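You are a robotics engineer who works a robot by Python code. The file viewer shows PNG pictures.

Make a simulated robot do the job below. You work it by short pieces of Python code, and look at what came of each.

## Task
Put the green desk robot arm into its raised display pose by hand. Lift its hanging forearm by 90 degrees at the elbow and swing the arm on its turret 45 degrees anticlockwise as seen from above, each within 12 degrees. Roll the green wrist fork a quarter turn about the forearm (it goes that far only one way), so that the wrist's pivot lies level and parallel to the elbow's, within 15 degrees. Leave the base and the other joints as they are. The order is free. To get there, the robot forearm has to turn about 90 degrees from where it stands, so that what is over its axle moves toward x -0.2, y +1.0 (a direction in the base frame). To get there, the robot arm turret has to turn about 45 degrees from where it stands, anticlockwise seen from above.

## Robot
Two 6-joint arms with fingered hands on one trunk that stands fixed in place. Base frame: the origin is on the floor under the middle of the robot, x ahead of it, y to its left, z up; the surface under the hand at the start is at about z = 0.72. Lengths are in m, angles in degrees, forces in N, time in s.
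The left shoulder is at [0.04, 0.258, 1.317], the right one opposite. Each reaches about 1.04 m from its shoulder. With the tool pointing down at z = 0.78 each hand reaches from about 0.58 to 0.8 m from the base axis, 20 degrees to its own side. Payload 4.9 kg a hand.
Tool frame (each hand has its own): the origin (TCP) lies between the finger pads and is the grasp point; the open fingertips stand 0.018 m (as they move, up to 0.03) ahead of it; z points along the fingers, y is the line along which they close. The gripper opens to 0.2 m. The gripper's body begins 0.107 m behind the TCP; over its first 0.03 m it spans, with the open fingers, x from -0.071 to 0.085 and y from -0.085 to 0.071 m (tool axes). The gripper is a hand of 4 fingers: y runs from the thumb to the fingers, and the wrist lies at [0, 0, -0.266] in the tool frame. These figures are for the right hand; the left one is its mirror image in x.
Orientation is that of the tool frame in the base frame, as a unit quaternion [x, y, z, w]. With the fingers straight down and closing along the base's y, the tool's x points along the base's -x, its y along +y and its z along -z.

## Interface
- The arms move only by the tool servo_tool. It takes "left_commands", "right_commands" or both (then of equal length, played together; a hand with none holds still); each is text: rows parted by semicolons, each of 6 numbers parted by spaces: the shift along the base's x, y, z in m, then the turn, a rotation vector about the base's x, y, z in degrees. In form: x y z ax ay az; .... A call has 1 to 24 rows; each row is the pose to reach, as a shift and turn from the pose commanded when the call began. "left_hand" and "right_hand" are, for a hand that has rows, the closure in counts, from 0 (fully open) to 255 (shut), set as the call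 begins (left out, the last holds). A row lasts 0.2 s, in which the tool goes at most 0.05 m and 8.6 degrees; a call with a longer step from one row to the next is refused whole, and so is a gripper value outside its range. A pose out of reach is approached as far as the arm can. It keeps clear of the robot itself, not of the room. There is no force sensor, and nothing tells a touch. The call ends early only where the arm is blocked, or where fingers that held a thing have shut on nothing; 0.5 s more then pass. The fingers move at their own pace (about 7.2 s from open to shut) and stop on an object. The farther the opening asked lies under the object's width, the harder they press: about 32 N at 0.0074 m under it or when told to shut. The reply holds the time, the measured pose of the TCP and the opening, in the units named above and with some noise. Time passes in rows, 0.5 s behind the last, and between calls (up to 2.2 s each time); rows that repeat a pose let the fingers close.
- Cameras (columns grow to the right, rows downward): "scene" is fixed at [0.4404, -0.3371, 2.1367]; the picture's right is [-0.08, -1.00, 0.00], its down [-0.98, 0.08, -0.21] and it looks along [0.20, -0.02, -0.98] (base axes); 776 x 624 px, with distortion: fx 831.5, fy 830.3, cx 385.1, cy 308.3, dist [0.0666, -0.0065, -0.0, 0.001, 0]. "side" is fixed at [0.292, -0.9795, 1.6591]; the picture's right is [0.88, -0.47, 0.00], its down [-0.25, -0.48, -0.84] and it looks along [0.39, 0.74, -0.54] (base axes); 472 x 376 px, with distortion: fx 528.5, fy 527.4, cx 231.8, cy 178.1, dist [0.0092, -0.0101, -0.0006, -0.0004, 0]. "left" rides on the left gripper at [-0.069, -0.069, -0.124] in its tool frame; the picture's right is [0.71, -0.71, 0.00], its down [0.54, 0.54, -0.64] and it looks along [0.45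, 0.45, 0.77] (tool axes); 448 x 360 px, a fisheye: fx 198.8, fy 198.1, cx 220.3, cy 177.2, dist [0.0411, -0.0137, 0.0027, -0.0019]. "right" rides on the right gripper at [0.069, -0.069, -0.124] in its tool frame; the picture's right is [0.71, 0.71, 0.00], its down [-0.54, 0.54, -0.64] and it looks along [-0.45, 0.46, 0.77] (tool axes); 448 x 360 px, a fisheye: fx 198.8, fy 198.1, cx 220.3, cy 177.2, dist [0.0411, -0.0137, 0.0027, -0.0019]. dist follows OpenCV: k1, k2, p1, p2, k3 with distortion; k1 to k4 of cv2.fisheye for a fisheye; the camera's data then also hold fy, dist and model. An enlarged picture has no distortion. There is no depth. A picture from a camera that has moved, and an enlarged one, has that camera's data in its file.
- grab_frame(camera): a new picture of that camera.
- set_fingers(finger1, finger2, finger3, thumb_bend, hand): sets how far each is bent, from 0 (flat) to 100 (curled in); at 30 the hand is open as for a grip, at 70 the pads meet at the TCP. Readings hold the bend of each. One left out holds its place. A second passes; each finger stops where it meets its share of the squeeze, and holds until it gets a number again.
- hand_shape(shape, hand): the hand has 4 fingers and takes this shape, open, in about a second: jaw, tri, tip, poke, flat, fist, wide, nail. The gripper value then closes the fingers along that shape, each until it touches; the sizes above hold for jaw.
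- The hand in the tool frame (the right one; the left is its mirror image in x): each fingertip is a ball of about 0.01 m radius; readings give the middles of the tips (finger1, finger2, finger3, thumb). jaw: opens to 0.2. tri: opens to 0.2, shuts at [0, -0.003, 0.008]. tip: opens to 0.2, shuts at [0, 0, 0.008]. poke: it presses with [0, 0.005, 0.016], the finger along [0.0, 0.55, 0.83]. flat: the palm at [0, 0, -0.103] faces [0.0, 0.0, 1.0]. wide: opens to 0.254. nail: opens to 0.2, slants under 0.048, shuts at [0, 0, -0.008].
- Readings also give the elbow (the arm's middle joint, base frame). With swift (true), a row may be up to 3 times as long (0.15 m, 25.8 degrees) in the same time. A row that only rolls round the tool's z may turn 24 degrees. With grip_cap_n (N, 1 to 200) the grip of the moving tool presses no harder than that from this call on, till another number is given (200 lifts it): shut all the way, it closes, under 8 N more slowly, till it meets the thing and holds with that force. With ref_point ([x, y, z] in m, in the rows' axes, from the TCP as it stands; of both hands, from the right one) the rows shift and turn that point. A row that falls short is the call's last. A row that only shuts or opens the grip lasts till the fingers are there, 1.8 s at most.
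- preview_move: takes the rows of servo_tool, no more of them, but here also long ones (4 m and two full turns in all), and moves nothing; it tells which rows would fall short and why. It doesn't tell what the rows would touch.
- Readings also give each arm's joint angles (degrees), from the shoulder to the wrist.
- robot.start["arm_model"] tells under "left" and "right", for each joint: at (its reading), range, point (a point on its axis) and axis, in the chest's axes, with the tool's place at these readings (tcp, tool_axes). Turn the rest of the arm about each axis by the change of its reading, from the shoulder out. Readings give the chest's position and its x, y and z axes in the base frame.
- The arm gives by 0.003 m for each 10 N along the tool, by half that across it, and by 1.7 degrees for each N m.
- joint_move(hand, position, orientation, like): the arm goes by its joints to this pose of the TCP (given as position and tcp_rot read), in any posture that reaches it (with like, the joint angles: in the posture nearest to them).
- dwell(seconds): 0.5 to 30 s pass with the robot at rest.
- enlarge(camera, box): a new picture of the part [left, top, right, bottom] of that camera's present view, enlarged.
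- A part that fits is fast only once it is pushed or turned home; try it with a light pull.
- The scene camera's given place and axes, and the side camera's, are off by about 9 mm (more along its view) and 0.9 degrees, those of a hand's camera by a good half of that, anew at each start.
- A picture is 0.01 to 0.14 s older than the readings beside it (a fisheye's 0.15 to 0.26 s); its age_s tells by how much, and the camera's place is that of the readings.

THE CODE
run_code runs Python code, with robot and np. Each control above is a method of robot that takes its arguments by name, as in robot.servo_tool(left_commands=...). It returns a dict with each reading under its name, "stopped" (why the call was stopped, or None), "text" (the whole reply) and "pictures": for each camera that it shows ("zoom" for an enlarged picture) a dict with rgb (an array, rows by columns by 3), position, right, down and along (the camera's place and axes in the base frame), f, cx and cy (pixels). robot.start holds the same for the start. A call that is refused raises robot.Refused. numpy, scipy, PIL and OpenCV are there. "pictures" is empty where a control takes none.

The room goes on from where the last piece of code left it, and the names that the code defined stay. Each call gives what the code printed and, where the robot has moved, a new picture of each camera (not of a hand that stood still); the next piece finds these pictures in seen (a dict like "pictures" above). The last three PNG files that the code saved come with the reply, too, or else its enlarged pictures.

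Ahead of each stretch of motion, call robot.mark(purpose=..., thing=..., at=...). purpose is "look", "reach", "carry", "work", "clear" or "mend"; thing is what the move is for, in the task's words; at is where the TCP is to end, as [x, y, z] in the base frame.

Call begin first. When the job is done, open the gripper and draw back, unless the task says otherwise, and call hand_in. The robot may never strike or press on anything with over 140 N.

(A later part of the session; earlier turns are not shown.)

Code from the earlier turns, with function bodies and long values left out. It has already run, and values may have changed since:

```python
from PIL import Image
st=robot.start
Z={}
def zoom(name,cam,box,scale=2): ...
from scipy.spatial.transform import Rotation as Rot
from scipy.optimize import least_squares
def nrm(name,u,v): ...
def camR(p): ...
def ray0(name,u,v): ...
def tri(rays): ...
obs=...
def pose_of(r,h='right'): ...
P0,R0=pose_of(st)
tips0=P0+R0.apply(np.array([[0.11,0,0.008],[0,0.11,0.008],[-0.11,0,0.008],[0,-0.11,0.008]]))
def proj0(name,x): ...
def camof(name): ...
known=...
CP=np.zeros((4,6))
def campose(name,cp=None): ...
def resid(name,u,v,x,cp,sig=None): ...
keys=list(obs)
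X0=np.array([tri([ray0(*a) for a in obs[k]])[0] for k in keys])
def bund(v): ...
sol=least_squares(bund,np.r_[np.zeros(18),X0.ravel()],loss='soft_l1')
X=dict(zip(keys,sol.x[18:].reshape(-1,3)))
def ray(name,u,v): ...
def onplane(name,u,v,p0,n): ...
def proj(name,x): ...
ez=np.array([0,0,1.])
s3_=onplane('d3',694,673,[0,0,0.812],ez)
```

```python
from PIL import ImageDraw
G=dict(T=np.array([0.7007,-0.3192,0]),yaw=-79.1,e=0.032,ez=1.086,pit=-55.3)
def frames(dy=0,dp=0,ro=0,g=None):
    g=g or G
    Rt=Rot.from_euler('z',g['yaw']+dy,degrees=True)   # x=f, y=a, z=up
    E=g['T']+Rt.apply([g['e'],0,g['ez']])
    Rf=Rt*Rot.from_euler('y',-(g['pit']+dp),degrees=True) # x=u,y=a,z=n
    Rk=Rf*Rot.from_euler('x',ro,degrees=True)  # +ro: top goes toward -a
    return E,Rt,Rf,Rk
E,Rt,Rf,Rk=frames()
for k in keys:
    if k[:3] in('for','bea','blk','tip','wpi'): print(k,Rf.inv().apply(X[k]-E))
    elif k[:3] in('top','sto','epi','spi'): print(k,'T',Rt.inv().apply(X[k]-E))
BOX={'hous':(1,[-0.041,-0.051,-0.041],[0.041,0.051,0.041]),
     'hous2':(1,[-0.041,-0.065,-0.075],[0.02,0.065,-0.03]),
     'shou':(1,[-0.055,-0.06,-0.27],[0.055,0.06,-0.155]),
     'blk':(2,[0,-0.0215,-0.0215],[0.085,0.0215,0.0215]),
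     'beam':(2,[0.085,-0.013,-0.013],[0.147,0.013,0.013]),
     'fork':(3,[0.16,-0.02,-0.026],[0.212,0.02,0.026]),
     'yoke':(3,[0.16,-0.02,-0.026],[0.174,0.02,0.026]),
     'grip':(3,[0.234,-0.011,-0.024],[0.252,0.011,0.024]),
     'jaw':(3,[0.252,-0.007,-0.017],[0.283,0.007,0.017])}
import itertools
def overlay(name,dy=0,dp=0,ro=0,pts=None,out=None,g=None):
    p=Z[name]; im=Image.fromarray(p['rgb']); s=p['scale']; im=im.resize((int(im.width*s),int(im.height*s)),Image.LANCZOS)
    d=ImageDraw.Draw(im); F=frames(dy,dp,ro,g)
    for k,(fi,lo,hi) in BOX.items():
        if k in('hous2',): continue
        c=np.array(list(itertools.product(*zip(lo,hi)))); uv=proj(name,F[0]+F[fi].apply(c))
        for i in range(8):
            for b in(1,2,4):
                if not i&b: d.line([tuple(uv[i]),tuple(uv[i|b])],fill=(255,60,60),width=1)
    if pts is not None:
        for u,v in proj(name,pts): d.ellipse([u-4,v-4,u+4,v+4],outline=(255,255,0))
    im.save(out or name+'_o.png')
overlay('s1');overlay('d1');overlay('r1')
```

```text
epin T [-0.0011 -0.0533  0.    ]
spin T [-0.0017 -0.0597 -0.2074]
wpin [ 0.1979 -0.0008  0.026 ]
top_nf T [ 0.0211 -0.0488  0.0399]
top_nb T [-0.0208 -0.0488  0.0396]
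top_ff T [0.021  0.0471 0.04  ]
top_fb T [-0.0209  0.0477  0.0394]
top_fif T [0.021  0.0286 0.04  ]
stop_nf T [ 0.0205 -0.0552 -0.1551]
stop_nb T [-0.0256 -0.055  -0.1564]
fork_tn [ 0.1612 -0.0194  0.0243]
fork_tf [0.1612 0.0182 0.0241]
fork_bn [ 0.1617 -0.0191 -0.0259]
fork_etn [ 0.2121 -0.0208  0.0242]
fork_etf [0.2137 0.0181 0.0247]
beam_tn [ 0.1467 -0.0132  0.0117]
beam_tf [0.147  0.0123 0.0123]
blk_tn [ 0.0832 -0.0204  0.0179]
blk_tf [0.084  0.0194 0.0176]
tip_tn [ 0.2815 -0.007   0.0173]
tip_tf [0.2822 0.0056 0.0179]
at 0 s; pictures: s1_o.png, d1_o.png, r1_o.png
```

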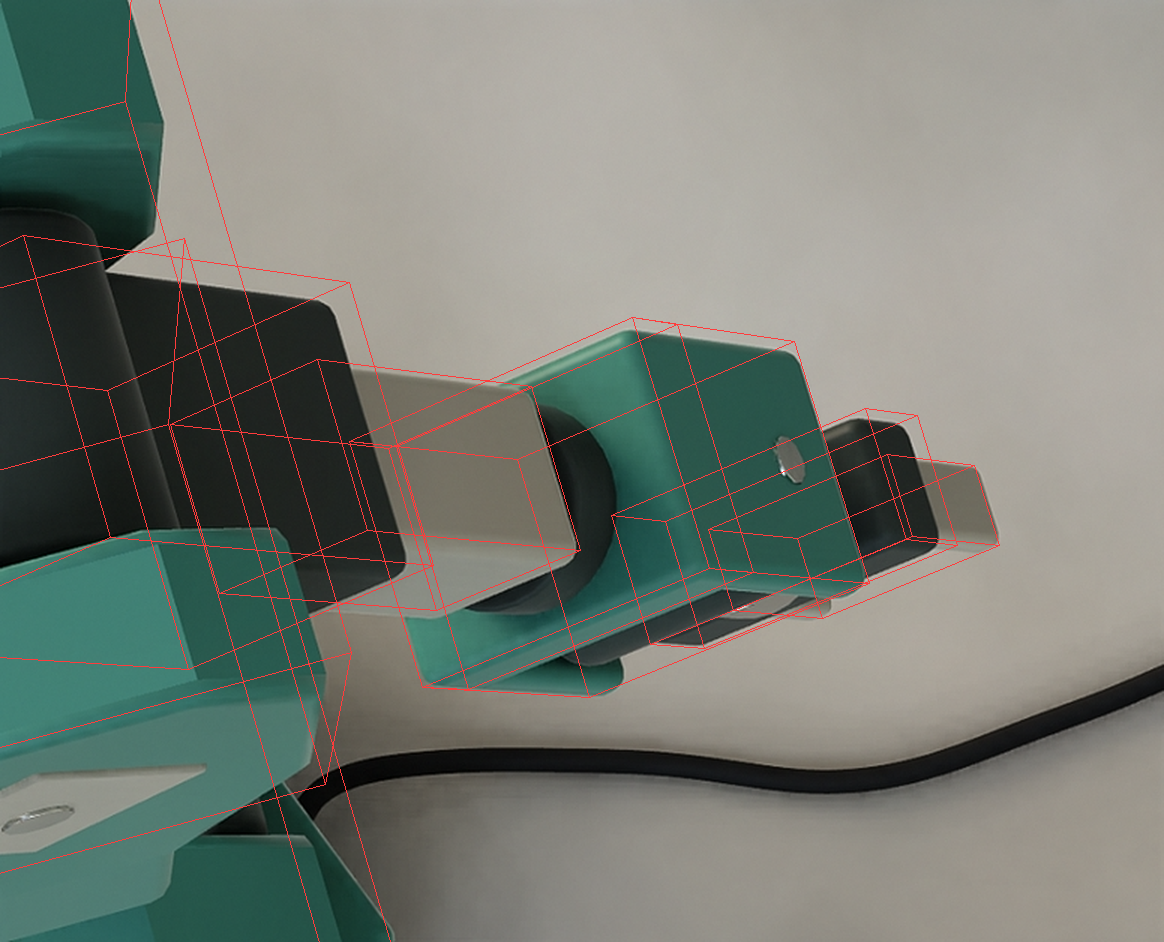

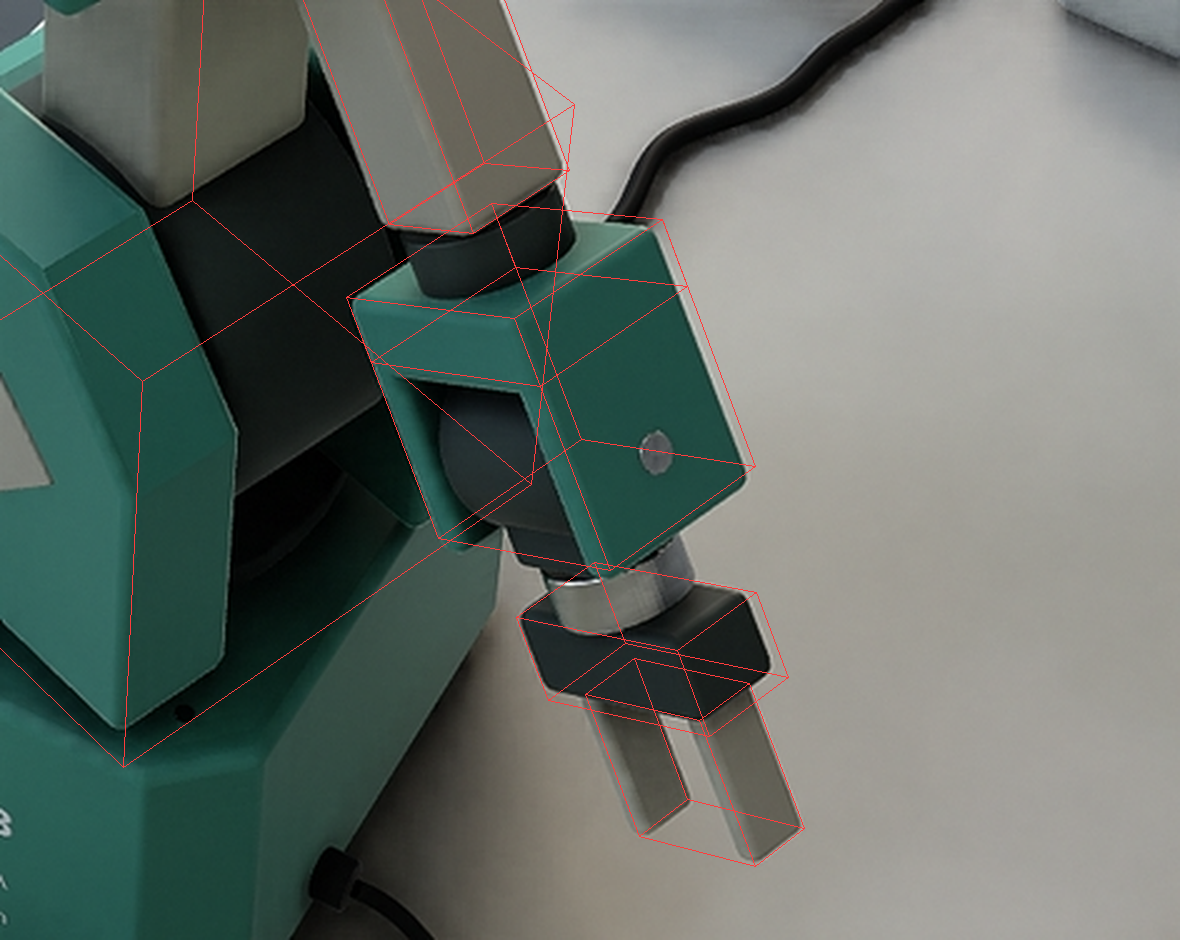

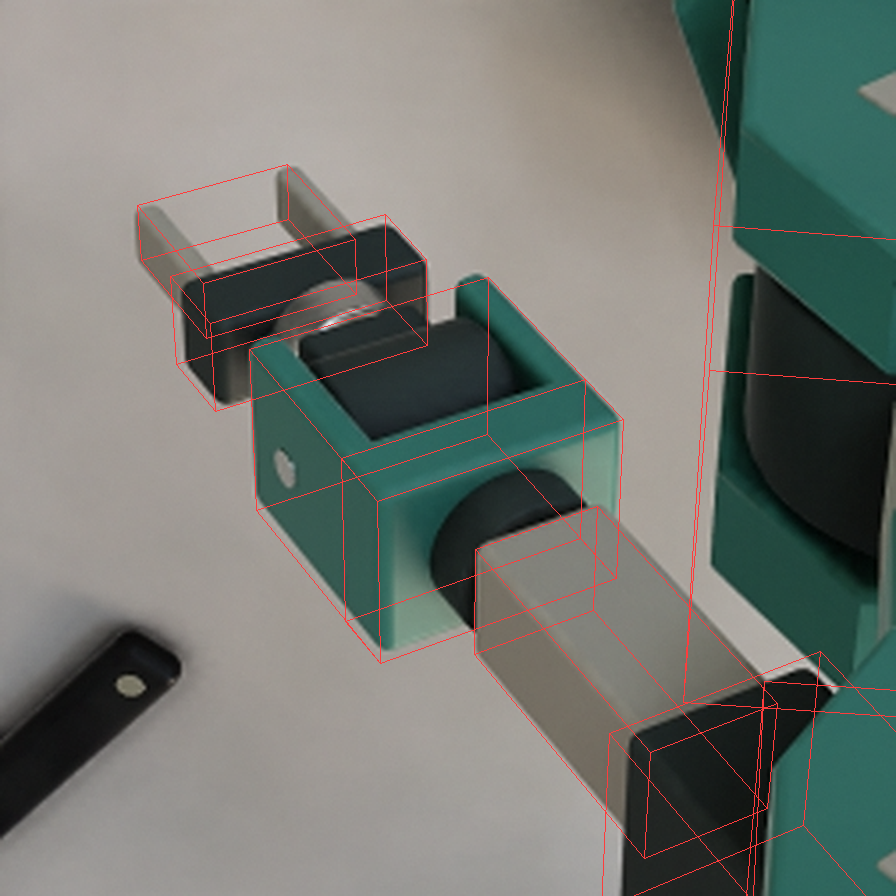

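```python
BOX['fork']=(3,[0.16,-0.0195,-0.0255],[0.215,0.0195,0.0255]); BOX['yoke']=(3,[0.16,-0.0195,-0.0255],[0.176,0.0195,0.0255]); BOX['blk']=(2,[0,-0.021,-0.019],[0.084,0.021,0.019])
AM=st['arm_model']['right']; CH=np.array([0,0,1.3162])
def fk(q):
    R=np.eye(3);t=np.zeros(3);pts=[]
    for i in range(7):
        p=np.array(AM['point'][i]);ax=np.array(AM['axis'][i])
        pts.append(R@p+t+CH)
        if i==2: continue
        Ri=Rot.from_rotvec(ax/np.linalg.norm(ax)*np.radians(q[i]-AM['at'][i])).as_matrix()
        t=R@(p-Ri@p)+t;R=R@Ri
    return R@np.array(AM['tcp'])+t+CH,Rot.from_matrix(R@np.array(AM['tool_axes']).T),np.array(pts)
IDX=[0,1,3,4,5,6]
def ik(P,R,q0):
    def f(v):
        q=np.zeros(7);q[IDX]=v;p,r,_=fk(q)
        return np.r_[(p-P)*1000,(r*R.inv()).as_rotvec()*300]
    s=least_squares(f,np.array(q0)[IDX]);q=np.zeros(7);q[IDX]=s.x
    return q,np.linalg.norm(s.fun)
FD=np.array([[1,0,0],[0,1,0],[-1,0,0],[0,-1,0.]])
def tipz(r): return 0.008+0.011*(1-((r-0.06)/0.05)**2)
def hand_spheres(rs):
    S=[]
    for d,r in zip(FD,rs):
        b=np.array([0.053,-0.108]);t=np.array([r,tipz(r)]);c=t-b;nn=np.array([c[1],-c[0]])/np.linalg.norm(c)
        J=[b,b+0.46*c+0.017*nn,b+0.77*c+0.011*nn,t]
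        for i in range(3):
            for w in np.linspace(0,1,6):
                p=J[i]*(1-w)+J[i+1]*w; S.append(np.r_[d*p[0]+ez*p[1],[0.0145,0.013,0.011][i]])
    for an in np.arange(0,360,22.5):
        c,s=np.cos(np.radians(an)),np.sin(np.radians(an))
        S+= [[0.06*c,0.06*s,-0.12,0.018],[0.045*c,0.045*s,-0.145,0.02]]
    S+=[[0,0,-0.18,0.04],[0,0,-0.21,0.045],[0,0,-0.266,0.065],[0.069,-0.069,-0.13,0.025]]
    return np.array(S)
def clearance(P,R,rs,dy=0,dp=0,ro=0,names=('hous','hous2','shou','blk','beam','fork','grip','jaw')):
    S=hand_spheres(rs);W=P+R.apply(S[:,:3]);F=frames(dy,dp,ro);out={}
    for k in names:
        fi,lo,hi=BOX[k];L=F[fi].inv().apply(W-F[0]);d=np.linalg.norm(np.maximum(0,np.maximum(np.array(lo)-L,L-np.array(hi))),axis=1)
        if k=='hous': d=np.maximum(d,np.hypot(np.maximum(0,(abs(L[:,0])+abs(L[:,2])-0.062)/2**.5),np.maximum(0,abs(L[:,1])-0.051)))
        out[k]=int(round(1000*(d-S[:,3]).min()))
    return out
def grasp_local(phi,s=0.168,n=0.0,half=0.0195,side=0):
    # tool pose in the fork frame; phi<0: hand leans toward the elbow
    ph=np.radians(phi); z=-np.array([np.sin(ph),0,np.cos(ph)]); eo=np.array([np.cos(ph),0,-np.sin(ph)])
    w=np.cross(z,eo); x=(eo+w)/2**.5; y=np.cross(z,x)
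    R=Rot.from_matrix(np.array([x,y,z]).T); t=half+0.01
    p=np.array([s,0,n])+eo*t-z*tipz(t*2**.5)
    Rs=Rot.from_euler('x',side,degrees=True)
    return Rs.apply(p),Rs*R
def world(gl,dy=0,dp=0,ro=0):
    F=frames(dy,dp,ro);return F[0]+F[3].apply(gl[0]),F[3]*gl[1]
from scipy.spatial.transform import Slerp
def interp(a,b,w): return a[0]*(1-w)+b[0]*w, Rot.from_rotvec((b[1]*a[1].inv()).as_rotvec()*w)*a[1]
for phi in(-45,-50):
    gl=grasp_local(phi); print('phi',phi, gl[1].inv().apply([np.cos(np.radians(phi)),0,-np.sin(np.radians(phi))]))
    q=np.array(AM['at']); g0=world(gl)
    print('turn',np.degrees((g0[1]*R0.inv()).as_rotvec()))
    for w in np.linspace(0,1,12): q,e=ik(*interp((P0,R0),g0,w),q)
    seq=[(0,d,0) for d in range(0,91,15)]+[(d,90,0) for d in(15,30,45)]+[(45,90,d) for d in range(15,91,15)]
    for c in seq:
        P,R=world(gl,*c);q,e=ik(P,R,q);pts=fk(q)[2]
        print(c,P,np.round(q),round(e,1),'elb',pts[3].round(2),'wr',pts[5].round(2),clearance(P,R,[0.11,0.042,0.042,0.11],*c))
```

```text
phi -45 [ 0.7071 -0.7071  0.    ]
turn [ 9.6483 -5.8651 84.1443]
(0, 0, 0) [ 0.7309 -0.4761  0.9599] [-78. 158.   0.  35. -20.  84. -13.] 0.0 elb [ 0.39 -0.4   1.36] wr [ 0.74 -0.52  1.22] {'hous': 31, 'hous2': 57, 'shou': 33, 'blk': 25, 'beam': 12, 'fork': -1, 'grip': 58, 'jaw': 76}
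(0, 15, 0) [ 0.7363 -0.5039  0.9972] [-68. 160.   0.  49. -33.  71.   2.] 0.0 elb [ 0.38 -0.38  1.42] wr [ 0.73 -0.48  1.26] {'hous': 27, 'hous2': 69, 'shou': 75, 'blk': 25, 'beam': 12, 'fork': -1, 'grip': 58, 'jaw': 76}
(0, 30, 0) [ 0.7396 -0.5212  1.0407] [-61. 163.   0.  58. -49.  64.  19.] 0.0 elb [ 0.37 -0.37  1.46] wr [ 0.72 -0.43  1.29] {'hous': 26, 'hous2': 78, 'shou': 117, 'blk': 25, 'beam': 12, 'fork': -1, 'grip': 58, 'jaw': 76}
(0, 45, 0) [ 0.7407 -0.5269  1.0872] [-56. 168.   0.  66. -67.  64.  35.] 0.0 elb [ 0.36 -0.34  1.49] wr [ 0.71 -0.38  1.31] {'hous': 28, 'hous2': 86, 'shou': 154, 'blk': 25, 'beam': 12, 'fork': -1, 'grip': 58, 'jaw': 76}
(0, 60, 0) [ 0.7395 -0.5206  1.1336] [-54. 173.   0.  71. -84.  69.  48.] 0.0 elb [ 0.36 -0.3   1.51] wr [ 0.7  -0.32  1.31] {'hous': 25, 'hous2': 94, 'shou': 185, 'blk': 25, 'beam': 12, 'fork': -1, 'grip': 58, 'jaw': 76}
(0, 75, 0) [ 0.736  -0.5028  1.1768] [-53. 179.   0.  75. -99.  78.  56.] 0.0 elb [ 0.36 -0.26  1.51] wr [ 0.69 -0.27  1.29] {'hous': 29, 'hous2': 100, 'shou': 214, 'blk': 25, 'beam': 12, 'fork': -1, 'grip': 58, 'jaw': 76}
(0, 90, 0) [ 0.7306 -0.4745  1.2138] [ -55.  185.    0.   77. -112.   91.   59.] 0.0 elb [ 0.36 -0.23  1.5 ] wr [ 0.68 -0.22  1.26] {'hous': 31, 'hous2': 102, 'shou': 227, 'blk': 25, 'beam': 12, 'fork': -1, 'grip': 58, 'jaw': 76}
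(15, 90, 0) [ 0.7698 -0.4615  1.2138] [ -52.  184.    0.   84. -119.   77.   69.] 0.0 elb [ 0.35 -0.23  1.52] wr [ 0.66 -0.23  1.26] {'hous': 31, 'hous2': 102, 'shou': 227, 'blk': 25, 'beam': 12, 'fork': -1, 'grip': 58, 'jaw': 76}
(30, 90, 0) [ 0.8042 -0.4387  1.2138] [ -49.  182.    0.   89. -131.   65.   80.] 0.0 elb [ 0.34 -0.24  1.54] wr [ 0.63 -0.24  1.26] {'hous': 31, 'hous2': 102, 'shou': 227, 'blk': 25, 'beam': 12, 'fork': -1, 'grip': 58, 'jaw': 76}
(45, 90, 0) [ 0.8317 -0.4079  1.2138] [ -47.  180.    0.   93. -149.   57.   91.] 0.0 elb [ 0.34 -0.26  1.55] wr [ 0.62 -0.26  1.26] {'hous': 31, 'hous2': 102, 'shou': 227, 'blk': 25, 'beam': 12, 'fork': -1, 'grip': 58, 'jaw': 76}
(45, 90, 15) [ 0.8274 -0.4154  1.2129] [ -45.  171.    0.   99. -171.   57.  112.] 0.0 elb [ 0.32 -0.32  1.55] wr [ 0.59 -0.31  1.26] {'hous': 29, 'hous2': 100, 'shou': 222, 'blk': 25, 'beam': 9, 'fork': -1, 'grip': 58, 'jaw': 76}
(45, 90, 30) [ 0.8244 -0.4231  1.2101] [ -45.  162.    0.  101. -194.   60.  129.] 0.0 elb [ 0.31 -0.38  1.54] wr [ 0.57 -0.36  1.24] {'hous': 19, 'hous2': 89, 'shou': 211, 'blk': 28, 'beam': 8, 'fork': -1, 'grip': 58, 'jaw': 76}
(45, 90, 45) [ 0.8231 -0.4304  1.2058] [ -47.  153.    0.   99. -216.   65.  145.] 0.0 elb [ 0.31 -0.42  1.52] wr [ 0.56 -0.41  1.21] {'hous': 12, 'hous2': 75, 'shou': 200, 'blk': 29, 'beam': 8, 'fork': -1, 'grip': 58, 'jaw': 76}
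(45, 90, 60) [ 0.8233 -0.437   1.2001] [ -53.  149.    0.   94. -235.   73.  161.] 0.0 elb [ 0.31 -0.45  1.48] wr [ 0.56 -0.46  1.17] {'hous': 5, 'hous2': 60, 'shou': 182, 'blk': 27, 'beam': 8, 'fork': -1, 'grip': 58, 'jaw': 76}
(45, 90, 75) [ 0.8253 -0.4423  1.1935] [ -61.  148.    0.   85. -249.   86.  174.] 0.0 elb [ 0.33 -0.46  1.44] wr [ 0.57 -0.49  1.13] {'hous': 6, 'hous2': 47, 'shou': 161, 'blk': 25, 'beam': 9, 'fork': -1, 'grip': 58, 'jaw': 76}
(45, 90, 90) [ 0.8287 -0.446   1.1865] [ -71.  150.    0.   74. -256.  101.  185.] 0.0 elb [ 0.36 -0.44  1.39] wr [ 0.6  -0.52  1.08] {'hous': 7, 'hous2': 38, 'shou': 141, 'blk': 25, 'beam': 12, 'fork': -1, 'grip': 58, 'jaw': 76}
phi -50 [ 0.7071 -0.7071  0.    ]
turn [ 4.9654 -3.0184 84.3246]
(0, 0, 0) [ 0.7307 -0.475   0.9626] [-74. 159.   0.  43. -23.  77.  -7.] 0.0 elb [ 0.38 -0.39  1.38] wr [ 0.74 -0.5   1.23] {'hous': 19, 'hous2': 48, 'shou': 33, 'blk': 19, 'beam': 12, 'fork': -1, 'grip': 58, 'jaw': 76}
(0, 15, 0) [ 0.7359 -0.5021  0.9996] [-66. 162.   0.  53. -37.  66.   9.] 0.0 elb [ 0.38 -0.38  1.43] wr [ 0.73 -0.46  1.26] {'hous': 16, 'hous2': 57, 'shou': 75, 'blk': 19, 'beam': 12, 'fork': -1, 'grip': 58, 'jaw': 76}
(0, 30, 0) [ 0.7392 -0.5189  1.0425] [-60. 165.   0.  62. -55.  62.  26.] 0.0 elb [ 0.37 -0.35  1.47] wr [ 0.72 -0.41  1.28] {'hous': 14, 'hous2': 66, 'shou': 116, 'blk': 19, 'beam': 12, 'fork': -1, 'grip': 58, 'jaw': 76}
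(0, 45, 0) [ 0.7402 -0.5242  1.0883] [-56. 170.   0.  68. -73.  64.  41.] 0.0 elb [ 0.36 -0.33  1.49] wr [ 0.71 -0.36  1.29] {'hous': 16, 'hous2': 75, 'shou': 151, 'blk': 19, 'beam': 12, 'fork': -1, 'grip': 58, 'jaw': 76}
(0, 60, 0) [ 0.7389 -0.5177  1.134 ] [-55. 175.   0.  73. -90.  71.  52.] 0.0 elb [ 0.36 -0.29  1.5 ] wr [ 0.7  -0.3   1.29] {'hous': 13, 'hous2': 82, 'shou': 183, 'blk': 19, 'beam': 12, 'fork': -1, 'grip': 58, 'jaw': 76}
(0, 75, 0) [ 0.7355 -0.4998  1.1764] [ -55.  180.    0.   75. -104.   82.   59.] 0.0 elb [ 0.36 -0.26  1.5 ] wr [ 0.69 -0.26  1.27] {'hous': 17, 'hous2': 88, 'shou': 208, 'blk': 19, 'beam': 12, 'fork': -1, 'grip': 58, 'jaw': 76}
(0, 90, 0) [ 0.7301 -0.4718  1.2126] [ -57.  185.    0.   76. -117.   95.   60.] 0.0 elb [ 0.37 -0.22  1.49] wr [ 0.68 -0.21  1.24] {'hous': 19, 'hous2': 90, 'shou': 215, 'blk': 19, 'beam': 12, 'fork': -1, 'grip': 58, 'jaw': 76}
(15, 90, 0) [ 0.7686 -0.459   1.2126] [ -54.  185.    0.   83. -125.   82.   71.] 0.0 elb [ 0.36 -0.23  1.51] wr [ 0.65 -0.22  1.24] {'hous': 19, 'hous2': 90, 'shou': 215, 'blk': 19, 'beam': 12, 'fork': -1, 'grip': 58, 'jaw': 76}
(30, 90, 0) [ 0.8024 -0.4367  1.2126] [ -51.  183.    0.   89. -137.   72.   82.] 0.0 elb [ 0.35 -0.24  1.52] wr [ 0.63 -0.24  1.24] {'hous': 19, 'hous2': 90, 'shou': 215, 'blk': 19, 'beam': 12, 'fork': -1, 'grip': 58, 'jaw': 76}
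(45, 90, 0) [ 0.8294 -0.4063  1.2126] [ -49.  180.    0.   94. -155.   65.   93.] 0.0 elb [ 0.34 -0.26  1.53] wr [ 0.61 -0.26  1.24] {'hous': 19, 'hous2': 90, 'shou': 215, 'blk': 19, 'beam': 12, 'fork': -1, 'grip': 58, 'jaw': 76}
(45, 90, 15) [ 0.825  -0.4139  1.2117] [ -47.  172.    0.   99. -174.   65.  112.] 0.0 elb [ 0.33 -0.31  1.54] wr [ 0.58 -0.3   1.23] {'hous': 17, 'hous2': 88, 'shou': 213, 'blk': 21, 'beam': 9, 'fork': -1, 'grip': 58, 'jaw': 76}
(45, 90, 30) [ 0.822  -0.4218  1.2089] [ -48.  164.    0.  101. -195.   69.  127.] 0.0 elb [ 0.33 -0.36  1.53] wr [ 0.57 -0.35  1.21] {'hous': 7, 'hous2': 78, 'shou': 203, 'blk': 21, 'beam': 7, 'fork': -1, 'grip': 58, 'jaw': 76}
(45, 90, 45) [ 0.8206 -0.4293  1.2045] [ -50.  156.    0.   99. -214.   74.  142.] 0.0 elb [ 0.32 -0.41  1.51] wr [ 0.56 -0.4   1.19] {'hous': 0, 'hous2': 65, 'shou': 190, 'blk': 19, 'beam': 8, 'fork': -1, 'grip': 58, 'jaw': 76}
(45, 90, 60) [ 0.8209 -0.436   1.1987] [ -55.  152.    0.   94. -231.   81.  156.] 0.0 elb [ 0.33 -0.44  1.48] wr [ 0.56 -0.44  1.15] {'hous': -6, 'hous2': 51, 'shou': 172, 'blk': 20, 'beam': 7, 'fork': -1, 'grip': 58, 'jaw': 76}
(45, 90, 75) [ 0.8229 -0.4414  1.192 ] [ -62.  150.    0.   86. -244.   92.  169.] 0.0 elb [ 0.34 -0.44  1.44] wr [ 0.57 -0.47  1.11] {'hous': -6, 'hous2': 39, 'shou': 153, 'blk': 20, 'beam': 9, 'fork': -1, 'grip': 58, 'jaw': 76}
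(45, 90, 90) [ 0.8264 -0.4452  1.1848] [ -71.  152.    0.   76. -251.  104.  181.] 0.0 elb [ 0.36 -0.43  1.39] wr [ 0.59 -0.49  1.07] {'hous': -4, 'hous2': 31, 'shou': 135, 'blk': 20, 'beam': 12, 'fork': -1, 'grip': 58, 'jaw': 76}
at 0 s; pictures: none, as the robot has not moved
```

```python
RNG=np.array(AM['range'])
def wrap(q): return (np.array(q)+180)%360-180
def margin(q): return min(min(q[i]-RNG[i,0],RNG[i,1]-q[i]) for i in IDX)
rng=np.random.default_rng(0)
def allik(P,R,n=40):
    out=[]
    for _ in range(n):
        q,e=ik(P,R,rng.uniform(RNG[:,0],RNG[:,1]));q=wrap(q)
        if e<0.5 and margin(q)>-5 and not any(np.abs(q-o).max()<1 for o in out): out.append(q)
    return out
gl=grasp_local(-43)
sols=allik(*world(gl))
for q in sols:
    print('--- ',q.round())
    for c in seq[::2]+[seq[-1]]:
        P,R=world(gl,*c);q,e=ik(P,R,q);pts=fk(q)[2]
        print(c,np.round(q),round(e,1),round(margin(q)),'elb',pts[3].round(2),'wr',pts[5].round(2))
print('start pose solutions');
for q in allik(P0,R0): print(q.round(),fk(q)[2][3])
def rows(poses,base):
    return '; '.join(' '.join('%.5f'%v for v in np.r_[P-base[0],np.degrees((R*base[1].inv()).as_rotvec())]) for P,R in poses)
g0=world(gl)
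print(robot.preview_move(right_commands=rows([(g0[0]+[0,-0.03,0.05],g0[1]),g0],(P0,R0)))['text'])
```

```text
---  [  64.   22.    0.   32.   68. -130. -115.]
(0, 0, 0) [  64.   22.    0.   32.   68. -130. -115.] 0.0 30 elb [ 0.37 -0.4   1.2 ] wr [ 0.74 -0.53  1.22]
(0, 30, 0) [  58.   17.    0.   57.   45. -138. -110.] 0.0 26 elb [ 0.36 -0.37  1.15] wr [ 0.72 -0.44  1.29]
(0, 60, 0) [  53.    8.    0.   71.    5. -129. -122.] 0.0 31 elb [ 0.35 -0.31  1.12] wr [ 0.7  -0.33  1.31]
(0, 90, 0) [  46.   -4.    0.   77.  -44. -108. -135.] 0.0 19 elb [ 0.33 -0.23  1.08] wr [ 0.68 -0.22  1.27]
(30, 90, 0) [  40.   -2.    0.   89.  -32.  -81. -162.] 0.0 10 elb [ 0.3  -0.24  1.05] wr [ 0.63 -0.24  1.27]
(45, 90, 15) [  33.    9.    0.   98.   -1.  -67. -172.] 0.0 0 elb [ 0.27 -0.32  1.03] wr [ 0.59 -0.31  1.26]
(45, 90, 45) [  24.   27.    0.   99.   27.  -41. -168.] 0.0 4 elb [ 0.21 -0.43  1.03] wr [ 0.56 -0.42  1.22]
(45, 90, 75) [  22.   33.    0.   85.  113.  -18. -238.] 0.0 -66 elb [ 0.19 -0.46  1.04] wr [ 0.57 -0.5   1.13]
(45, 90, 90) [  26.   31.    0.   73.  155.  -33. -264.] 0.0 -92 elb [ 0.21 -0.45  1.04] wr [ 0.6  -0.52  1.08]
---  [ 65.  22.   0.  32. 153. 130. -30.]
(0, 0, 0) [ 65.  22.   0.  32. 153. 130. -30.] 0.0 11 elb [ 0.37 -0.4   1.2 ] wr [ 0.74 -0.53  1.22]
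(0, 30, 0) [ 58.  17.   0.  57. 121. 138. -35.] 0.0 26 elb [ 0.36 -0.37  1.15] wr [ 0.72 -0.44  1.29]
(0, 60, 0) [ 53.   8.   0.  71.  91. 129. -36.] 0.0 31 elb [ 0.35 -0.31  1.12] wr [ 0.7  -0.33  1.31]
(0, 90, 0) [ 46.  -4.   0.  77.  68. 108. -24.] 0.0 19 elb [ 0.33 -0.23  1.08] wr [ 0.68 -0.22  1.27]
(30, 90, 0) [ 40.  -2.   0.  89. 102.  81. -28.] 0.0 21 elb [ 0.3  -0.24  1.05] wr [ 0.63 -0.24  1.27]
(45, 90, 15) [ 33.   9.   0.  98. 143.  67. -29.] 0.0 21 elb [ 0.27 -0.32  1.03] wr [ 0.59 -0.31  1.26]
(45, 90, 45) [ 24.  27.   0.  99. 186.  41.  -9.] 0.0 -22 elb [ 0.21 -0.43  1.03] wr [ 0.56 -0.42  1.22]
(45, 90, 75) [ 22.  33.   0.  85. 284.  18. -67.] 0.0 -120 elb [ 0.19 -0.46  1.04] wr [ 0.57 -0.5   1.13]
(45, 90, 90) [  26.   31.    0.   73.  318.   33. -101.] 0.0 -154 elb [ 0.21 -0.45  1.04] wr [ 0.6  -0.52  1.08]
start pose solutions
[ 16. 132.   0. 112. -82. 110.  99.] [ 0.0048 -0.5367  1.5642]
right hand would fall short: row 1, 2 (row 1: joint 2 at its end (1 is at the shoulder); short by 0.149 m and 28.0 degrees; another posture of the arm reaches the last pose)
right fingertips at the last pose, as now bent (base frame): [[0.669, -0.563, 0.935], [0.641, -0.415, 0.968], [0.792, -0.386, 0.968], [0.822, -0.534, 0.935]]
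at 0 s; pictures: scene, side
```

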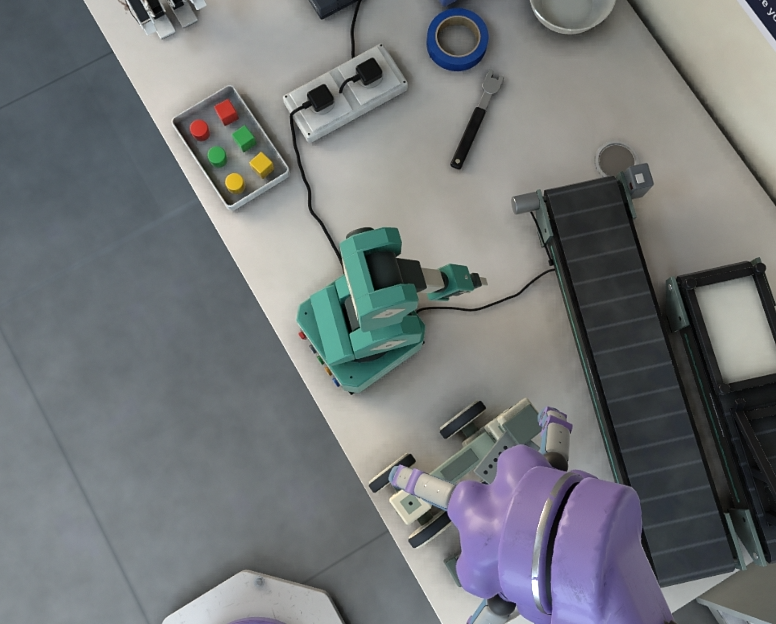

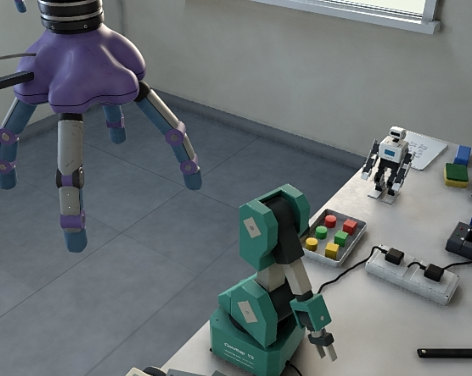

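```python
seqB=[(0,d,0) for d in range(0,91,15)]+[(0,90,d) for d in range(10,91,10)]+[(d,90,90) for d in(10,20,30,40,45)]
for q0 in sols:
    q=q0.copy();print('---')
    for c in seqB:
        P,R=world(gl,*c);q,e=ik(P,R,q);pts=fk(q)[2]
        print(c,np.round(q),round(e,1),round(margin(q)),'elb',pts[3].round(2),'wr',pts[5].round(2))
    print('joint path')
    qp,e=ik(g0[0]+g0[1].apply([0,0,-0.2]),g0[1],q0);print(qp.round(),e)
    for w in np.linspace(0,1,7):
        p,r,pts=fk(np.array(AM['at'])*(1-w)+w*qp);print(p.round(2),r.apply(ez).round(2),pts[3].round(2))
```

```text
---
(0, 0, 0) [  64.   22.    0.   32.   68. -130. -115.] 0.0 30 elb [ 0.37 -0.4   1.2 ] wr [ 0.74 -0.53  1.22]
(0, 15, 0) [  60.   20.    0.   46.   59. -136. -110.] 0.0 28 elb [ 0.36 -0.39  1.17] wr [ 0.73 -0.49  1.26]
(0, 30, 0) [  58.   17.    0.   57.   45. -138. -110.] 0.0 26 elb [ 0.36 -0.37  1.15] wr [ 0.72 -0.44  1.29]
(0, 45, 0) [  55.   13.    0.   65.   27. -136. -115.] 0.0 28 elb [ 0.36 -0.34  1.14] wr [ 0.71 -0.39  1.31]
(0, 60, 0) [  53.    8.    0.   71.    5. -129. -122.] 0.0 31 elb [ 0.35 -0.31  1.12] wr [ 0.7  -0.33  1.31]
(0, 75, 0) [  50.    2.    0.   75.  -20. -119. -130.] 0.0 25 elb [ 0.35 -0.27  1.1 ] wr [ 0.69 -0.27  1.3 ]
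(0, 90, 0) [  46.   -4.    0.   77.  -44. -108. -135.] 0.0 19 elb [ 0.33 -0.23  1.08] wr [ 0.68 -0.22  1.27]
(0, 90, 10) [  40.   -4.    0.   87.  -42. -100. -136.] 0.0 19 elb [ 0.31 -0.23  1.05] wr [ 0.64 -0.23  1.27]
(0, 90, 20) [  35.   -2.    0.   95.  -40.  -93. -136.] 0.0 21 elb [ 0.28 -0.24  1.03] wr [ 0.61 -0.24  1.26]
(0, 90, 30) [  30.    0.    0.  102.  -37.  -85. -134.] 0.0 23 elb [ 0.25 -0.26  1.01] wr [ 0.57 -0.26  1.25]
(0, 90, 40) [  24.    4.    0.  107.  -33.  -78. -130.] 0.0 27 elb [ 0.22 -0.28  0.99] wr [ 0.54 -0.28  1.23]
(0, 90, 50) [  19.    9.    0.  110.  -31.  -70. -124.] 0.0 32 elb [ 0.19 -0.32  0.98] wr [ 0.52 -0.3   1.2 ]
(0, 90, 60) [  14.   14.    0.  112.  -32.  -61. -115.] 0.0 32 elb [ 0.16 -0.35  0.97] wr [ 0.5  -0.32  1.18]
(0, 90, 70) [  10.   20.    0.  112.  -37.  -52. -102.] 0.0 32 elb [ 0.13 -0.38  0.98] wr [ 0.49 -0.34  1.15]
(0, 90, 80) [  6.  24.   0. 110. -48. -43. -84.] 0.0 34 elb [ 0.11 -0.41  0.98] wr [ 0.48 -0.37  1.12]
(0, 90, 90) [  4.  27.   0. 106. -66. -37. -61.] 0.0 38 elb [ 0.1  -0.43  0.99] wr [ 0.48 -0.39  1.08]
(10, 90, 90) [  7.  31.   0. 101. -73. -26. -51.] 0.0 43 elb [ 0.11 -0.45  1.  ] wr [ 0.5  -0.43  1.08]
(20, 90, 90) [  10.   33.    0.   95. -100.  -14.  -25.] 0.0 49 elb [ 0.13 -0.46  1.01] wr [ 0.52 -0.46  1.08]
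(30, 90, 90) [  15.   33.    0.   87. -169.  -13.   48.] 0.0 -5 elb [ 0.15 -0.46  1.02] wr [ 0.55 -0.49  1.08]
(40, 90, 90) [  22.   32.    0.   78. -200.  -26.   87.] 0.0 -36 elb [ 0.19 -0.45  1.03] wr [ 0.58 -0.51  1.08]
(45, 90, 90) [  26.   31.    0.   73. -205.  -33.   96.] 0.0 -41 elb [ 0.21 -0.45  1.04] wr [ 0.6  -0.52  1.08]
joint path
[  92.   24.    0.   10.   62. -138. -115.] 6.956629337795032
[ 0.39 -0.45  1.33] [ 0.  0. -1.] [ 0.   -0.54  1.56]
[ 0.55 -0.48  1.53] [ 0.77  0.43 -0.46] [-0.   -0.6   1.46]
[ 0.55 -0.71  1.76] [0.86 0.14 0.49] [ 0.04 -0.63  1.37]
[ 0.49 -1.01  1.69] [ 0.52 -0.65  0.56] [ 0.12 -0.62  1.3 ]
[ 0.58 -1.08  1.38] [ 0.43 -0.87 -0.25] [ 0.23 -0.58  1.27]
[ 0.72 -0.83  1.16] [ 0.38 -0.28 -0.88] [ 0.32 -0.51  1.3 ]
[ 0.73 -0.52  1.15] [-0.03  0.2  -0.98] [ 0.38 -0.41  1.36]
---
(0, 0, 0) [ 65.  22.   0.  32. 153. 130. -30.] 0.0 11 elb [ 0.37 -0.4   1.2 ] wr [ 0.74 -0.53  1.22]
(0, 15, 0) [ 60.  20.   0.  46. 137. 136. -32.] 0.0 27 elb [ 0.36 -0.39  1.17] wr [ 0.73 -0.49  1.26]
(0, 30, 0) [ 58.  17.   0.  57. 121. 138. -35.] 0.0 26 elb [ 0.36 -0.37  1.15] wr [ 0.72 -0.44  1.29]
(0, 45, 0) [ 55.  13.   0.  65. 105. 136. -37.] 0.0 28 elb [ 0.36 -0.34  1.14] wr [ 0.71 -0.39  1.31]
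(0, 60, 0) [ 53.   8.   0.  71.  91. 129. -36.] 0.0 31 elb [ 0.35 -0.31  1.12] wr [ 0.7  -0.33  1.31]
(0, 75, 0) [ 50.   2.   0.  75.  80. 119. -31.] 0.0 25 elb [ 0.35 -0.27  1.1 ] wr [ 0.69 -0.27  1.3 ]
(0, 90, 0) [ 46.  -4.   0.  77.  68. 108. -24.] 0.0 19 elb [ 0.33 -0.23  1.08] wr [ 0.68 -0.22  1.27]
(0, 90, 10) [ 40.  -4.   0.  87.  76. 100. -18.] 0.0 19 elb [ 0.31 -0.23  1.05] wr [ 0.64 -0.23  1.27]
(0, 90, 20) [ 35.  -2.   0.  95.  85.  93. -11.] 0.0 21 elb [ 0.28 -0.24  1.03] wr [ 0.61 -0.24  1.26]
(0, 90, 30) [ 30.   0.   0. 102.  94.  85.  -3.] 0.0 23 elb [ 0.25 -0.26  1.01] wr [ 0.57 -0.26  1.25]
(0, 90, 40) [ 24.   4.   0. 107. 103.  78.   6.] 0.0 27 elb [ 0.22 -0.28  0.99] wr [ 0.54 -0.28  1.23]
(0, 90, 50) [ 19.   9.   0. 110. 110.  70.  18.] 0.0 32 elb [ 0.19 -0.32  0.98] wr [ 0.52 -0.3   1.2 ]
(0, 90, 60) [ 14.  14.   0. 112. 115.  61.  33.] 0.0 32 elb [ 0.16 -0.35  0.97] wr [ 0.5  -0.32  1.18]
(0, 90, 70) [ 10.  20.   0. 112. 116.  52.  51.] 0.0 32 elb [ 0.13 -0.38  0.98] wr [ 0.49 -0.34  1.15]
(0, 90, 80) [  6.  24.   0. 110. 109.  43.  73.] 0.0 34 elb [ 0.11 -0.41  0.98] wr [ 0.48 -0.37  1.12]
(0, 90, 90) [  4.  27.   0. 106.  95.  37. 100.] 0.0 38 elb [ 0.1  -0.43  0.99] wr [ 0.48 -0.39  1.08]
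(10, 90, 90) [  7.  31.   0. 101.  94.  26. 116.] 0.0 43 elb [ 0.11 -0.45  1.  ] wr [ 0.5  -0.43  1.08]
(20, 90, 90) [ 10.  33.   0.  95.  73.  14. 148.] 0.0 24 elb [ 0.13 -0.46  1.01] wr [ 0.52 -0.46  1.08]
(30, 90, 90) [ 15.  33.   0.  87.   4.  13. 222.] 0.0 -50 elb [ 0.15 -0.46  1.02] wr [ 0.55 -0.49  1.08]
(40, 90, 90) [ 22.  32.   0.  78. -33.  26. 254.] 0.0 -82 elb [ 0.19 -0.45  1.03] wr [ 0.58 -0.51  1.08]
(45, 90, 90) [ 26.  31.   0.  73. -42.  33. 259.] 0.0 -87 elb [ 0.21 -0.45  1.04] wr [ 0.6  -0.52  1.08]
joint path
[ 92.  24.   0.  10. 137. 138. -40.] 6.9792716887242525
[ 0.39 -0.45  1.33] [ 0.  0. -1.] [ 0.   -0.54  1.56]
[ 0.38 -0.37  1.52] [ 0.11  0.85 -0.52] [-0.   -0.6   1.46]
[ 0.26 -0.51  1.72] [-0.24  0.9   0.37] [ 0.04 -0.63  1.37]
[ 0.14 -0.8   1.69] [-0.79  0.16  0.59] [ 0.12 -0.62  1.3 ]
[ 0.24 -0.99  1.42] [-0.85 -0.53 -0.07] [ 0.23 -0.58  1.27]
[ 0.52 -0.87  1.18] [-0.37 -0.45 -0.81] [ 0.32 -0.51  1.3 ]
[ 0.73 -0.52  1.15] [-0.03  0.2  -0.98] [ 0.38 -0.41  1.36]
at 0 s; pictures: none, as the robot has not moved
```

```python
def gl2(phi,k,**kw):
    p,R=grasp_local(phi,**kw); return p,R*Rot.from_euler('z',90*k,degrees=True)
k=1
g=gl2(-43,k); print('finger dirs in fork frame',g[1].apply(FD).round(2),'cam',g[0]+g[1].apply([0.069,-0.069,-0.124]))
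RS=[0.042 if g[1].apply(d)[2]<0 else 0.11 for d in FD];print(RS)
for phe in(-43,-35,-28,-20):
    q=sols[0].copy();q[6]+=90;print('phi end',phe)
    for c in [(0,0,0),(0,30,0),(0,60,0),(0,90,0),(25,90,0),(45,90,0)]+[(45,90,d) for d in(15,30,45,60,75,90,97)]:
        phi=-43+(phe+43)*c[1]/90
        P,R=world(gl2(phi,k),*c);q,e=ik(P,R,q);pts=fk(q)[2]
        if c[0]==45 or phe==-28: print(c,np.round(q),round(e,1),round(margin(q)),'elb',pts[3].round(2),'wr',pts[5].round(2),clearance(P,R,RS,*c,names=('hous','beam','grip','jaw')))
```

```text
finger dirs in fork frame [[-0.52 -0.71 -0.48]
 [-0.52  0.71 -0.48]
 [ 0.52  0.71  0.48]
 [ 0.52 -0.71  0.48]] cam [ 0.0931 -0.0976  0.1236]
[0.042, 0.042, 0.11, 0.11]
phi end -43
(45, 90, 0) [ 37.   1.   0.  93. -18. -72. -86.] 0.0 24 elb [ 0.29 -0.26  1.04] wr [ 0.62 -0.26  1.27] {'hous': 36, 'beam': 12, 'grip': 58, 'jaw': 76}
(45, 90, 15) [ 33.   9.   0.  98.  -1. -67. -82.] 0.0 32 elb [ 0.27 -0.32  1.03] wr [ 0.59 -0.31  1.26] {'hous': 33, 'beam': 9, 'grip': 58, 'jaw': 76}
(45, 90, 30) [ 29.  19.   0. 100.  14. -57. -78.] 0.0 42 elb [ 0.24 -0.38  1.02] wr [ 0.57 -0.37  1.25] {'hous': 23, 'beam': 8, 'grip': 58, 'jaw': 76}
(45, 90, 45) [ 24.  27.   0.  99.  27. -41. -78.] 0.0 45 elb [ 0.21 -0.43  1.03] wr [ 0.56 -0.42  1.22] {'hous': 17, 'beam': 8, 'grip': 58, 'jaw': 76}
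(45, 90, 60) [ 22.  32.   0.  93.  49. -23. -92.] 0.0 51 elb [ 0.19 -0.46  1.04] wr [ 0.56 -0.46  1.18] {'hous': 10, 'beam': 8, 'grip': 58, 'jaw': 76}
(45, 90, 75) [  22.   33.    0.   85.  113.  -18. -148.] 0.0 24 elb [ 0.19 -0.46  1.04] wr [ 0.57 -0.5   1.13] {'hous': 10, 'beam': 9, 'grip': 58, 'jaw': 76}
(45, 90, 90) [  26.   31.    0.   73.  155.  -33. -174.] 0.0 -2 elb [ 0.21 -0.45  1.04] wr [ 0.6  -0.52  1.08] {'hous': 12, 'beam': 12, 'grip': 58, 'jaw': 76}
(45, 90, 97) [  28.   29.    0.   66.  165.  -43. -175.] 0.0 -3 elb [ 0.22 -0.44  1.04] wr [ 0.61 -0.53  1.06] {'hous': 11, 'beam': 11, 'grip': 58, 'jaw': 76}
phi end -35
(45, 90, 0) [ 42.   2.   0.  90.  -8. -83. -85.] 0.0 25 elb [ 0.32 -0.27  1.06] wr [ 0.63 -0.27  1.31] {'hous': 56, 'beam': 12, 'grip': 58, 'jaw': 76}
(45, 90, 15) [ 38.  11.   0.  97.  11. -78. -82.] 0.0 34 elb [ 0.29 -0.33  1.05] wr [ 0.6  -0.33  1.3 ] {'hous': 52, 'beam': 10, 'grip': 58, 'jaw': 76}
(45, 90, 30) [ 33.  22.   0.  99.  27. -67. -80.] 0.0 45 elb [ 0.26 -0.4   1.04] wr [ 0.58 -0.39  1.28] {'hous': 42, 'beam': 9, 'grip': 58, 'jaw': 76}
(45, 90, 45) [ 28.  31.   0.  97.  42. -50. -83.] 0.0 47 elb [ 0.22 -0.45  1.05] wr [ 0.57 -0.44  1.25] {'hous': 35, 'beam': 9, 'grip': 58, 'jaw': 76}
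(45, 90, 60) [  25.   36.    0.   91.   67.  -33. -101.] 0.0 53 elb [ 0.2  -0.47  1.05] wr [ 0.57 -0.49  1.21] {'hous': 29, 'beam': 9, 'grip': 58, 'jaw': 76}
(45, 90, 75) [  25.   36.    0.   81.  112.  -30. -139.] 0.0 33 elb [ 0.2  -0.48  1.06] wr [ 0.58 -0.53  1.16] {'hous': 29, 'beam': 10, 'grip': 58, 'jaw': 76}
(45, 90, 90) [  30.   33.    0.   68.  148.  -44. -161.] 0.0 11 elb [ 0.22 -0.46  1.06] wr [ 0.61 -0.56  1.1 ] {'hous': 30, 'beam': 12, 'grip': 58, 'jaw': 76}
(45, 90, 97) [  33.   31.    0.   60.  158.  -53. -163.] 0.0 6 elb [ 0.24 -0.45  1.06] wr [ 0.62 -0.57  1.08] {'hous': 29, 'beam': 11, 'grip': 58, 'jaw': 76}
phi end -28
(0, 0, 0) [  64.   22.    0.   32.   68. -130.  -25.] 0.0 30 elb [ 0.37 -0.4   1.2 ] wr [ 0.74 -0.53  1.22] {'hous': 36, 'beam': 12, 'grip': 58, 'jaw': 76}
(0, 30, 0) [  60.   19.    0.   53.   51. -138.  -20.] 0.0 26 elb [ 0.36 -0.38  1.17] wr [ 0.73 -0.47  1.3 ] {'hous': 43, 'beam': 12, 'grip': 58, 'jaw': 76}
(0, 60, 0) [  57.   11.    0.   67.   22. -138.  -26.] 0.0 26 elb [ 0.36 -0.33  1.14] wr [ 0.71 -0.37  1.34] {'hous': 54, 'beam': 12, 'grip': 58, 'jaw': 75}
(0, 90, 0) [  53.   -1.    0.   76.  -20. -123.  -41.] 0.0 22 elb [ 0.36 -0.25  1.12] wr [ 0.69 -0.25  1.34] {'hous': 69, 'beam': 13, 'grip': 58, 'jaw': 71}
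(25, 90, 0) [  49.    1.    0.   83.  -13. -103.  -66.] 0.0 24 elb [ 0.34 -0.26  1.1 ] wr [ 0.66 -0.26  1.34] {'hous': 69, 'beam': 13, 'grip': 58, 'jaw': 71}
(45, 90, 0) [ 47.   3.   0.  87.   0. -93. -83.] 0.0 26 elb [ 0.33 -0.28  1.09] wr [ 0.64 -0.28  1.34] {'hous': 69, 'beam': 13, 'grip': 58, 'jaw': 71}
(45, 90, 15) [ 42.  12.   0.  93.  20. -88. -81.] 0.0 35 elb [ 0.31 -0.34  1.07] wr [ 0.61 -0.34  1.33] {'hous': 65, 'beam': 10, 'grip': 58, 'jaw': 71}
(45, 90, 30) [ 37.  23.   0.  96.  37. -76. -80.] 0.0 46 elb [ 0.27 -0.4   1.06] wr [ 0.59 -0.4   1.31] {'hous': 59, 'beam': 9, 'grip': 58, 'jaw': 71}
(45, 90, 45) [ 32.  32.   0.  94.  54. -58. -86.] 0.0 50 elb [ 0.24 -0.46  1.07] wr [ 0.58 -0.46  1.27] {'hous': 51, 'beam': 10, 'grip': 58, 'jaw': 71}
(45, 90, 60) [  29.   37.    0.   88.   78.  -43. -105.] 0.0 56 elb [ 0.21 -0.48  1.07] wr [ 0.58 -0.51  1.23] {'hous': 45, 'beam': 9, 'grip': 58, 'jaw': 71}
(45, 90, 75) [  29.   37.    0.   77.  114.  -41. -135.] 0.0 37 elb [ 0.22 -0.48  1.07] wr [ 0.59 -0.55  1.18] {'hous': 46, 'beam': 10, 'grip': 58, 'jaw': 71}
(45, 90, 90) [  34.   34.    0.   62.  144.  -54. -153.] 0.0 19 elb [ 0.24 -0.46  1.08] wr [ 0.62 -0.58  1.12] {'hous': 46, 'beam': 13, 'grip': 58, 'jaw': 71}
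(45, 90, 97) [  38.   32.    0.   53.  154.  -64. -155.] 0.0 10 elb [ 0.26 -0.45  1.09] wr [ 0.64 -0.59  1.09] {'hous': 45, 'beam': 11, 'grip': 58, 'jaw': 71}
phi end -20
(45, 90, 0) [  53.    4.    0.   81.    9. -102.  -80.] 0.0 27 elb [ 0.36 -0.29  1.12] wr [ 0.66 -0.29  1.37] {'hous': 79, 'beam': 13, 'grip': 58, 'jaw': 65}
(45, 90, 15) [ 48.  14.   0.  88.  29. -97. -79.] 0.0 37 elb [ 0.33 -0.35  1.1 ] wr [ 0.63 -0.36  1.36] {'hous': 77, 'beam': 11, 'grip': 58, 'jaw': 65}
(45, 90, 30) [ 43.  24.   0.  91.  47. -85. -81.] 0.0 47 elb [ 0.29 -0.41  1.09] wr [ 0.6  -0.42  1.34] {'hous': 76, 'beam': 10, 'grip': 58, 'jaw': 65}
(45, 90, 45) [ 38.  33.   0.  89.  64. -68. -89.] 0.0 55 elb [ 0.26 -0.46  1.09] wr [ 0.59 -0.48  1.3 ] {'hous': 69, 'beam': 11, 'grip': 58, 'jaw': 65}
(45, 90, 60) [  35.   37.    0.   82.   87.  -55. -107.] 0.0 60 elb [ 0.24 -0.48  1.09] wr [ 0.6  -0.54  1.26] {'hous': 62, 'beam': 10, 'grip': 58, 'jaw': 65}
(45, 90, 75) [  36.   37.    0.   71.  116.  -55. -130.] 0.0 42 elb [ 0.24 -0.48  1.09] wr [ 0.61 -0.58  1.2 ] {'hous': 65, 'beam': 11, 'grip': 58, 'jaw': 65}
(45, 90, 90) [  41.   34.    0.   54.  141.  -68. -145.] 0.0 23 elb [ 0.27 -0.47  1.11] wr [ 0.64 -0.61  1.14] {'hous': 64, 'beam': 13, 'grip': 58, 'jaw': 65}
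(45, 90, 97) [  47.   32.    0.   42.  150.  -78. -149.] 0.0 14 elb [ 0.29 -0.45  1.12] wr [ 0.66 -0.62  1.11] {'hous': 62, 'beam': 12, 'grip': 58, 'jaw': 65}
at 0 s; pictures: none, as the robot has not moved
```

```python
from scipy.optimize import minimize
qs=np.array(AM['at'])
g0=world(gl2(-43,1)); qg=sols[0].copy();qg[6]+=90
A=Rt.apply([0,1,0]);Fw=Rt.apply([1,0,0])
look=(g0[0]+0.14*ez-0.10*A+0.01*Fw,g0[1])
ql,e=ik(*look,qg);print(ql.round(),e,look[0])
def seg(qa,qb,n=9):
    o=[fk(qa*(1-w)+qb*w) for w in np.linspace(0,1,n)]
    P=np.array([a[0] for a in o]);L=np.linalg.norm(np.diff(P,axis=0),axis=1).sum()
    ang=sum((o[i+1][1]*o[i][1].inv()).magnitude() for i in range(n-1))
    d=P[-1]-P[0];t=np.clip((P-P[0])@d/(d@d+1e-9),0,1);dev=np.linalg.norm(P-P[0]-np.outer(t,d),axis=1).max()
    sink=min(P[0,2],P[-1,2])-P[:,2].min()
    return L,ang,dev,sink,o
def full(v): q=np.zeros(7);q[IDX]=v;return q
def cost(v,nv):
    Q=[qs]+[full(v[6*i:6*i+6]) for i in range(nv)]+[ql];c=0
    for a,b in zip(Q[:-1],Q[1:]):
        L,ang,dev,sink,o=seg(a,b,7);c+=L+0.12*ang+10*max(0,dev-0.16)+10*max(0,sink-0.03)+0.0002*np.abs(a-b).max()
        c+=5*max(0,1.12-min(x[0][2] for x in o[:-1]))
    return c
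import time
t0=time.time();res=[]
for tr in range(4):
    v0=(qs*0.4+ql*0.6)[IDX]+rng.normal(0,25,6)+np.array([-30,0,30,0,0,0])
    r=minimize(cost,v0,args=(1,),method='Powell',bounds=[(a+8,b-8) for a,b in RNG[IDX]],options=dict(maxfev=900,xtol=0.5,ftol=1e-3));res.append(r);print(r.fun,r.x.round(),time.time()-t0)
    if time.time()-t0>60:break
r=min(res,key=lambda r:r.fun);Q=[qs,full(r.x),ql]
for a,b in zip(Q[:-1],Q[1:]):
    s=seg(a,b);print(np.round(s[:4],3))
    for p,R,pts in s[4]: print(p.round(2),R.apply(ez).round(2),pts[3].round(2),pts[5].round(2))
```

```text
[  47.   38.    0.   74.  137. -180.   32.] 46.075204716060306 [ 0.6347 -0.5052  1.0987]
code15:26: OptimizeWarning: Initial guess is not within the specified bounds
  r=minimize(cost,v0,args=(1,),method='Powell',bounds=[(a+8,b-8) for a,b in RNG[IDX]],options=dict(maxfev=900,xtol=0.5,ftol=1e-3));res.append(r);print(r.fun,r.x.round(),time.time()-t0)
1.5723611219825402 [ 18.  88. 136.  78. -46.  21.] 0.44390368461608887
1.7475356515764915 [ 39.  66. 131.  76. -76.  21.] 1.1398258209228516
1.7342740758323785 [ 32. 122. 136. 110. -40.  24.] 2.517179012298584
1.5716801561030964 [ 18.  89. 136.  78. -45.  20.] 2.9334678649902344
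[0.588 2.71  0.161 0.011]
[ 0.39 -0.45  1.33] [ 0.  0. -1.] [ 0.   -0.54  1.56] [ 0.39 -0.45  1.59]
[ 0.43 -0.36  1.31] [ 0.14  0.34 -0.93] [ 0.01 -0.56  1.54] [ 0.39 -0.45  1.56]
[ 0.46 -0.27  1.34] [ 0.27  0.64 -0.72] [ 0.02 -0.58  1.51] [ 0.39 -0.44  1.53]
[ 0.49 -0.22  1.4 ] [ 0.39  0.82 -0.41] [ 0.03 -0.59  1.48] [ 0.39 -0.44  1.51]
[ 0.53 -0.2   1.46] [ 0.53  0.84 -0.11] [ 0.03 -0.61  1.45] [ 0.39 -0.43  1.49]
[ 0.56 -0.22  1.49] [0.68 0.73 0.08] [ 0.04 -0.62  1.42] [ 0.38 -0.41  1.46]
[ 0.59 -0.25  1.47] [0.82 0.56 0.1 ] [ 0.05 -0.63  1.39] [ 0.38 -0.4   1.45]
[ 0.61 -0.27  1.42] [ 0.9   0.43 -0.06] [ 0.06 -0.63  1.35] [ 0.37 -0.38  1.43]
[ 0.59 -0.26  1.33] [ 0.87  0.39 -0.31] [ 0.07 -0.63  1.32] [ 0.36 -0.37  1.42]
[0.427 1.528 0.091 0.   ]
[ 0.59 -0.26  1.33] [ 0.87  0.39 -0.31] [ 0.07 -0.63  1.32] [ 0.36 -0.37  1.42]
[ 0.62 -0.35  1.32] [ 0.87  0.24 -0.43] [ 0.09 -0.63  1.28] [ 0.39 -0.41  1.43]
[ 0.63 -0.42  1.29] [ 0.82  0.14 -0.56] [ 0.11 -0.62  1.25] [ 0.42 -0.45  1.44]
[ 0.63 -0.47  1.25] [ 0.71  0.11 -0.7 ] [ 0.13 -0.61  1.22] [ 0.44 -0.49  1.44]
[ 0.62 -0.5   1.22] [ 0.57  0.12 -0.81] [ 0.16 -0.59  1.19] [ 0.47 -0.53  1.43]
[ 0.62 -0.51  1.18] [ 0.43  0.17 -0.89] [ 0.19 -0.57  1.17] [ 0.5  -0.56  1.41]
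[ 0.61 -0.52  1.14] [ 0.29  0.21 -0.94] [ 0.22 -0.55  1.16] [ 0.54 -0.58  1.39]
[ 0.62 -0.52  1.11] [ 0.17  0.23 -0.96] [ 0.25 -0.52  1.14] [ 0.58 -0.58  1.36]
[ 0.64 -0.51  1.08] [ 0.09  0.24 -0.97] [ 0.28 -0.49  1.14] [ 0.61 -0.58  1.33]
at 0 s; pictures: none, as the robot has not moved
```

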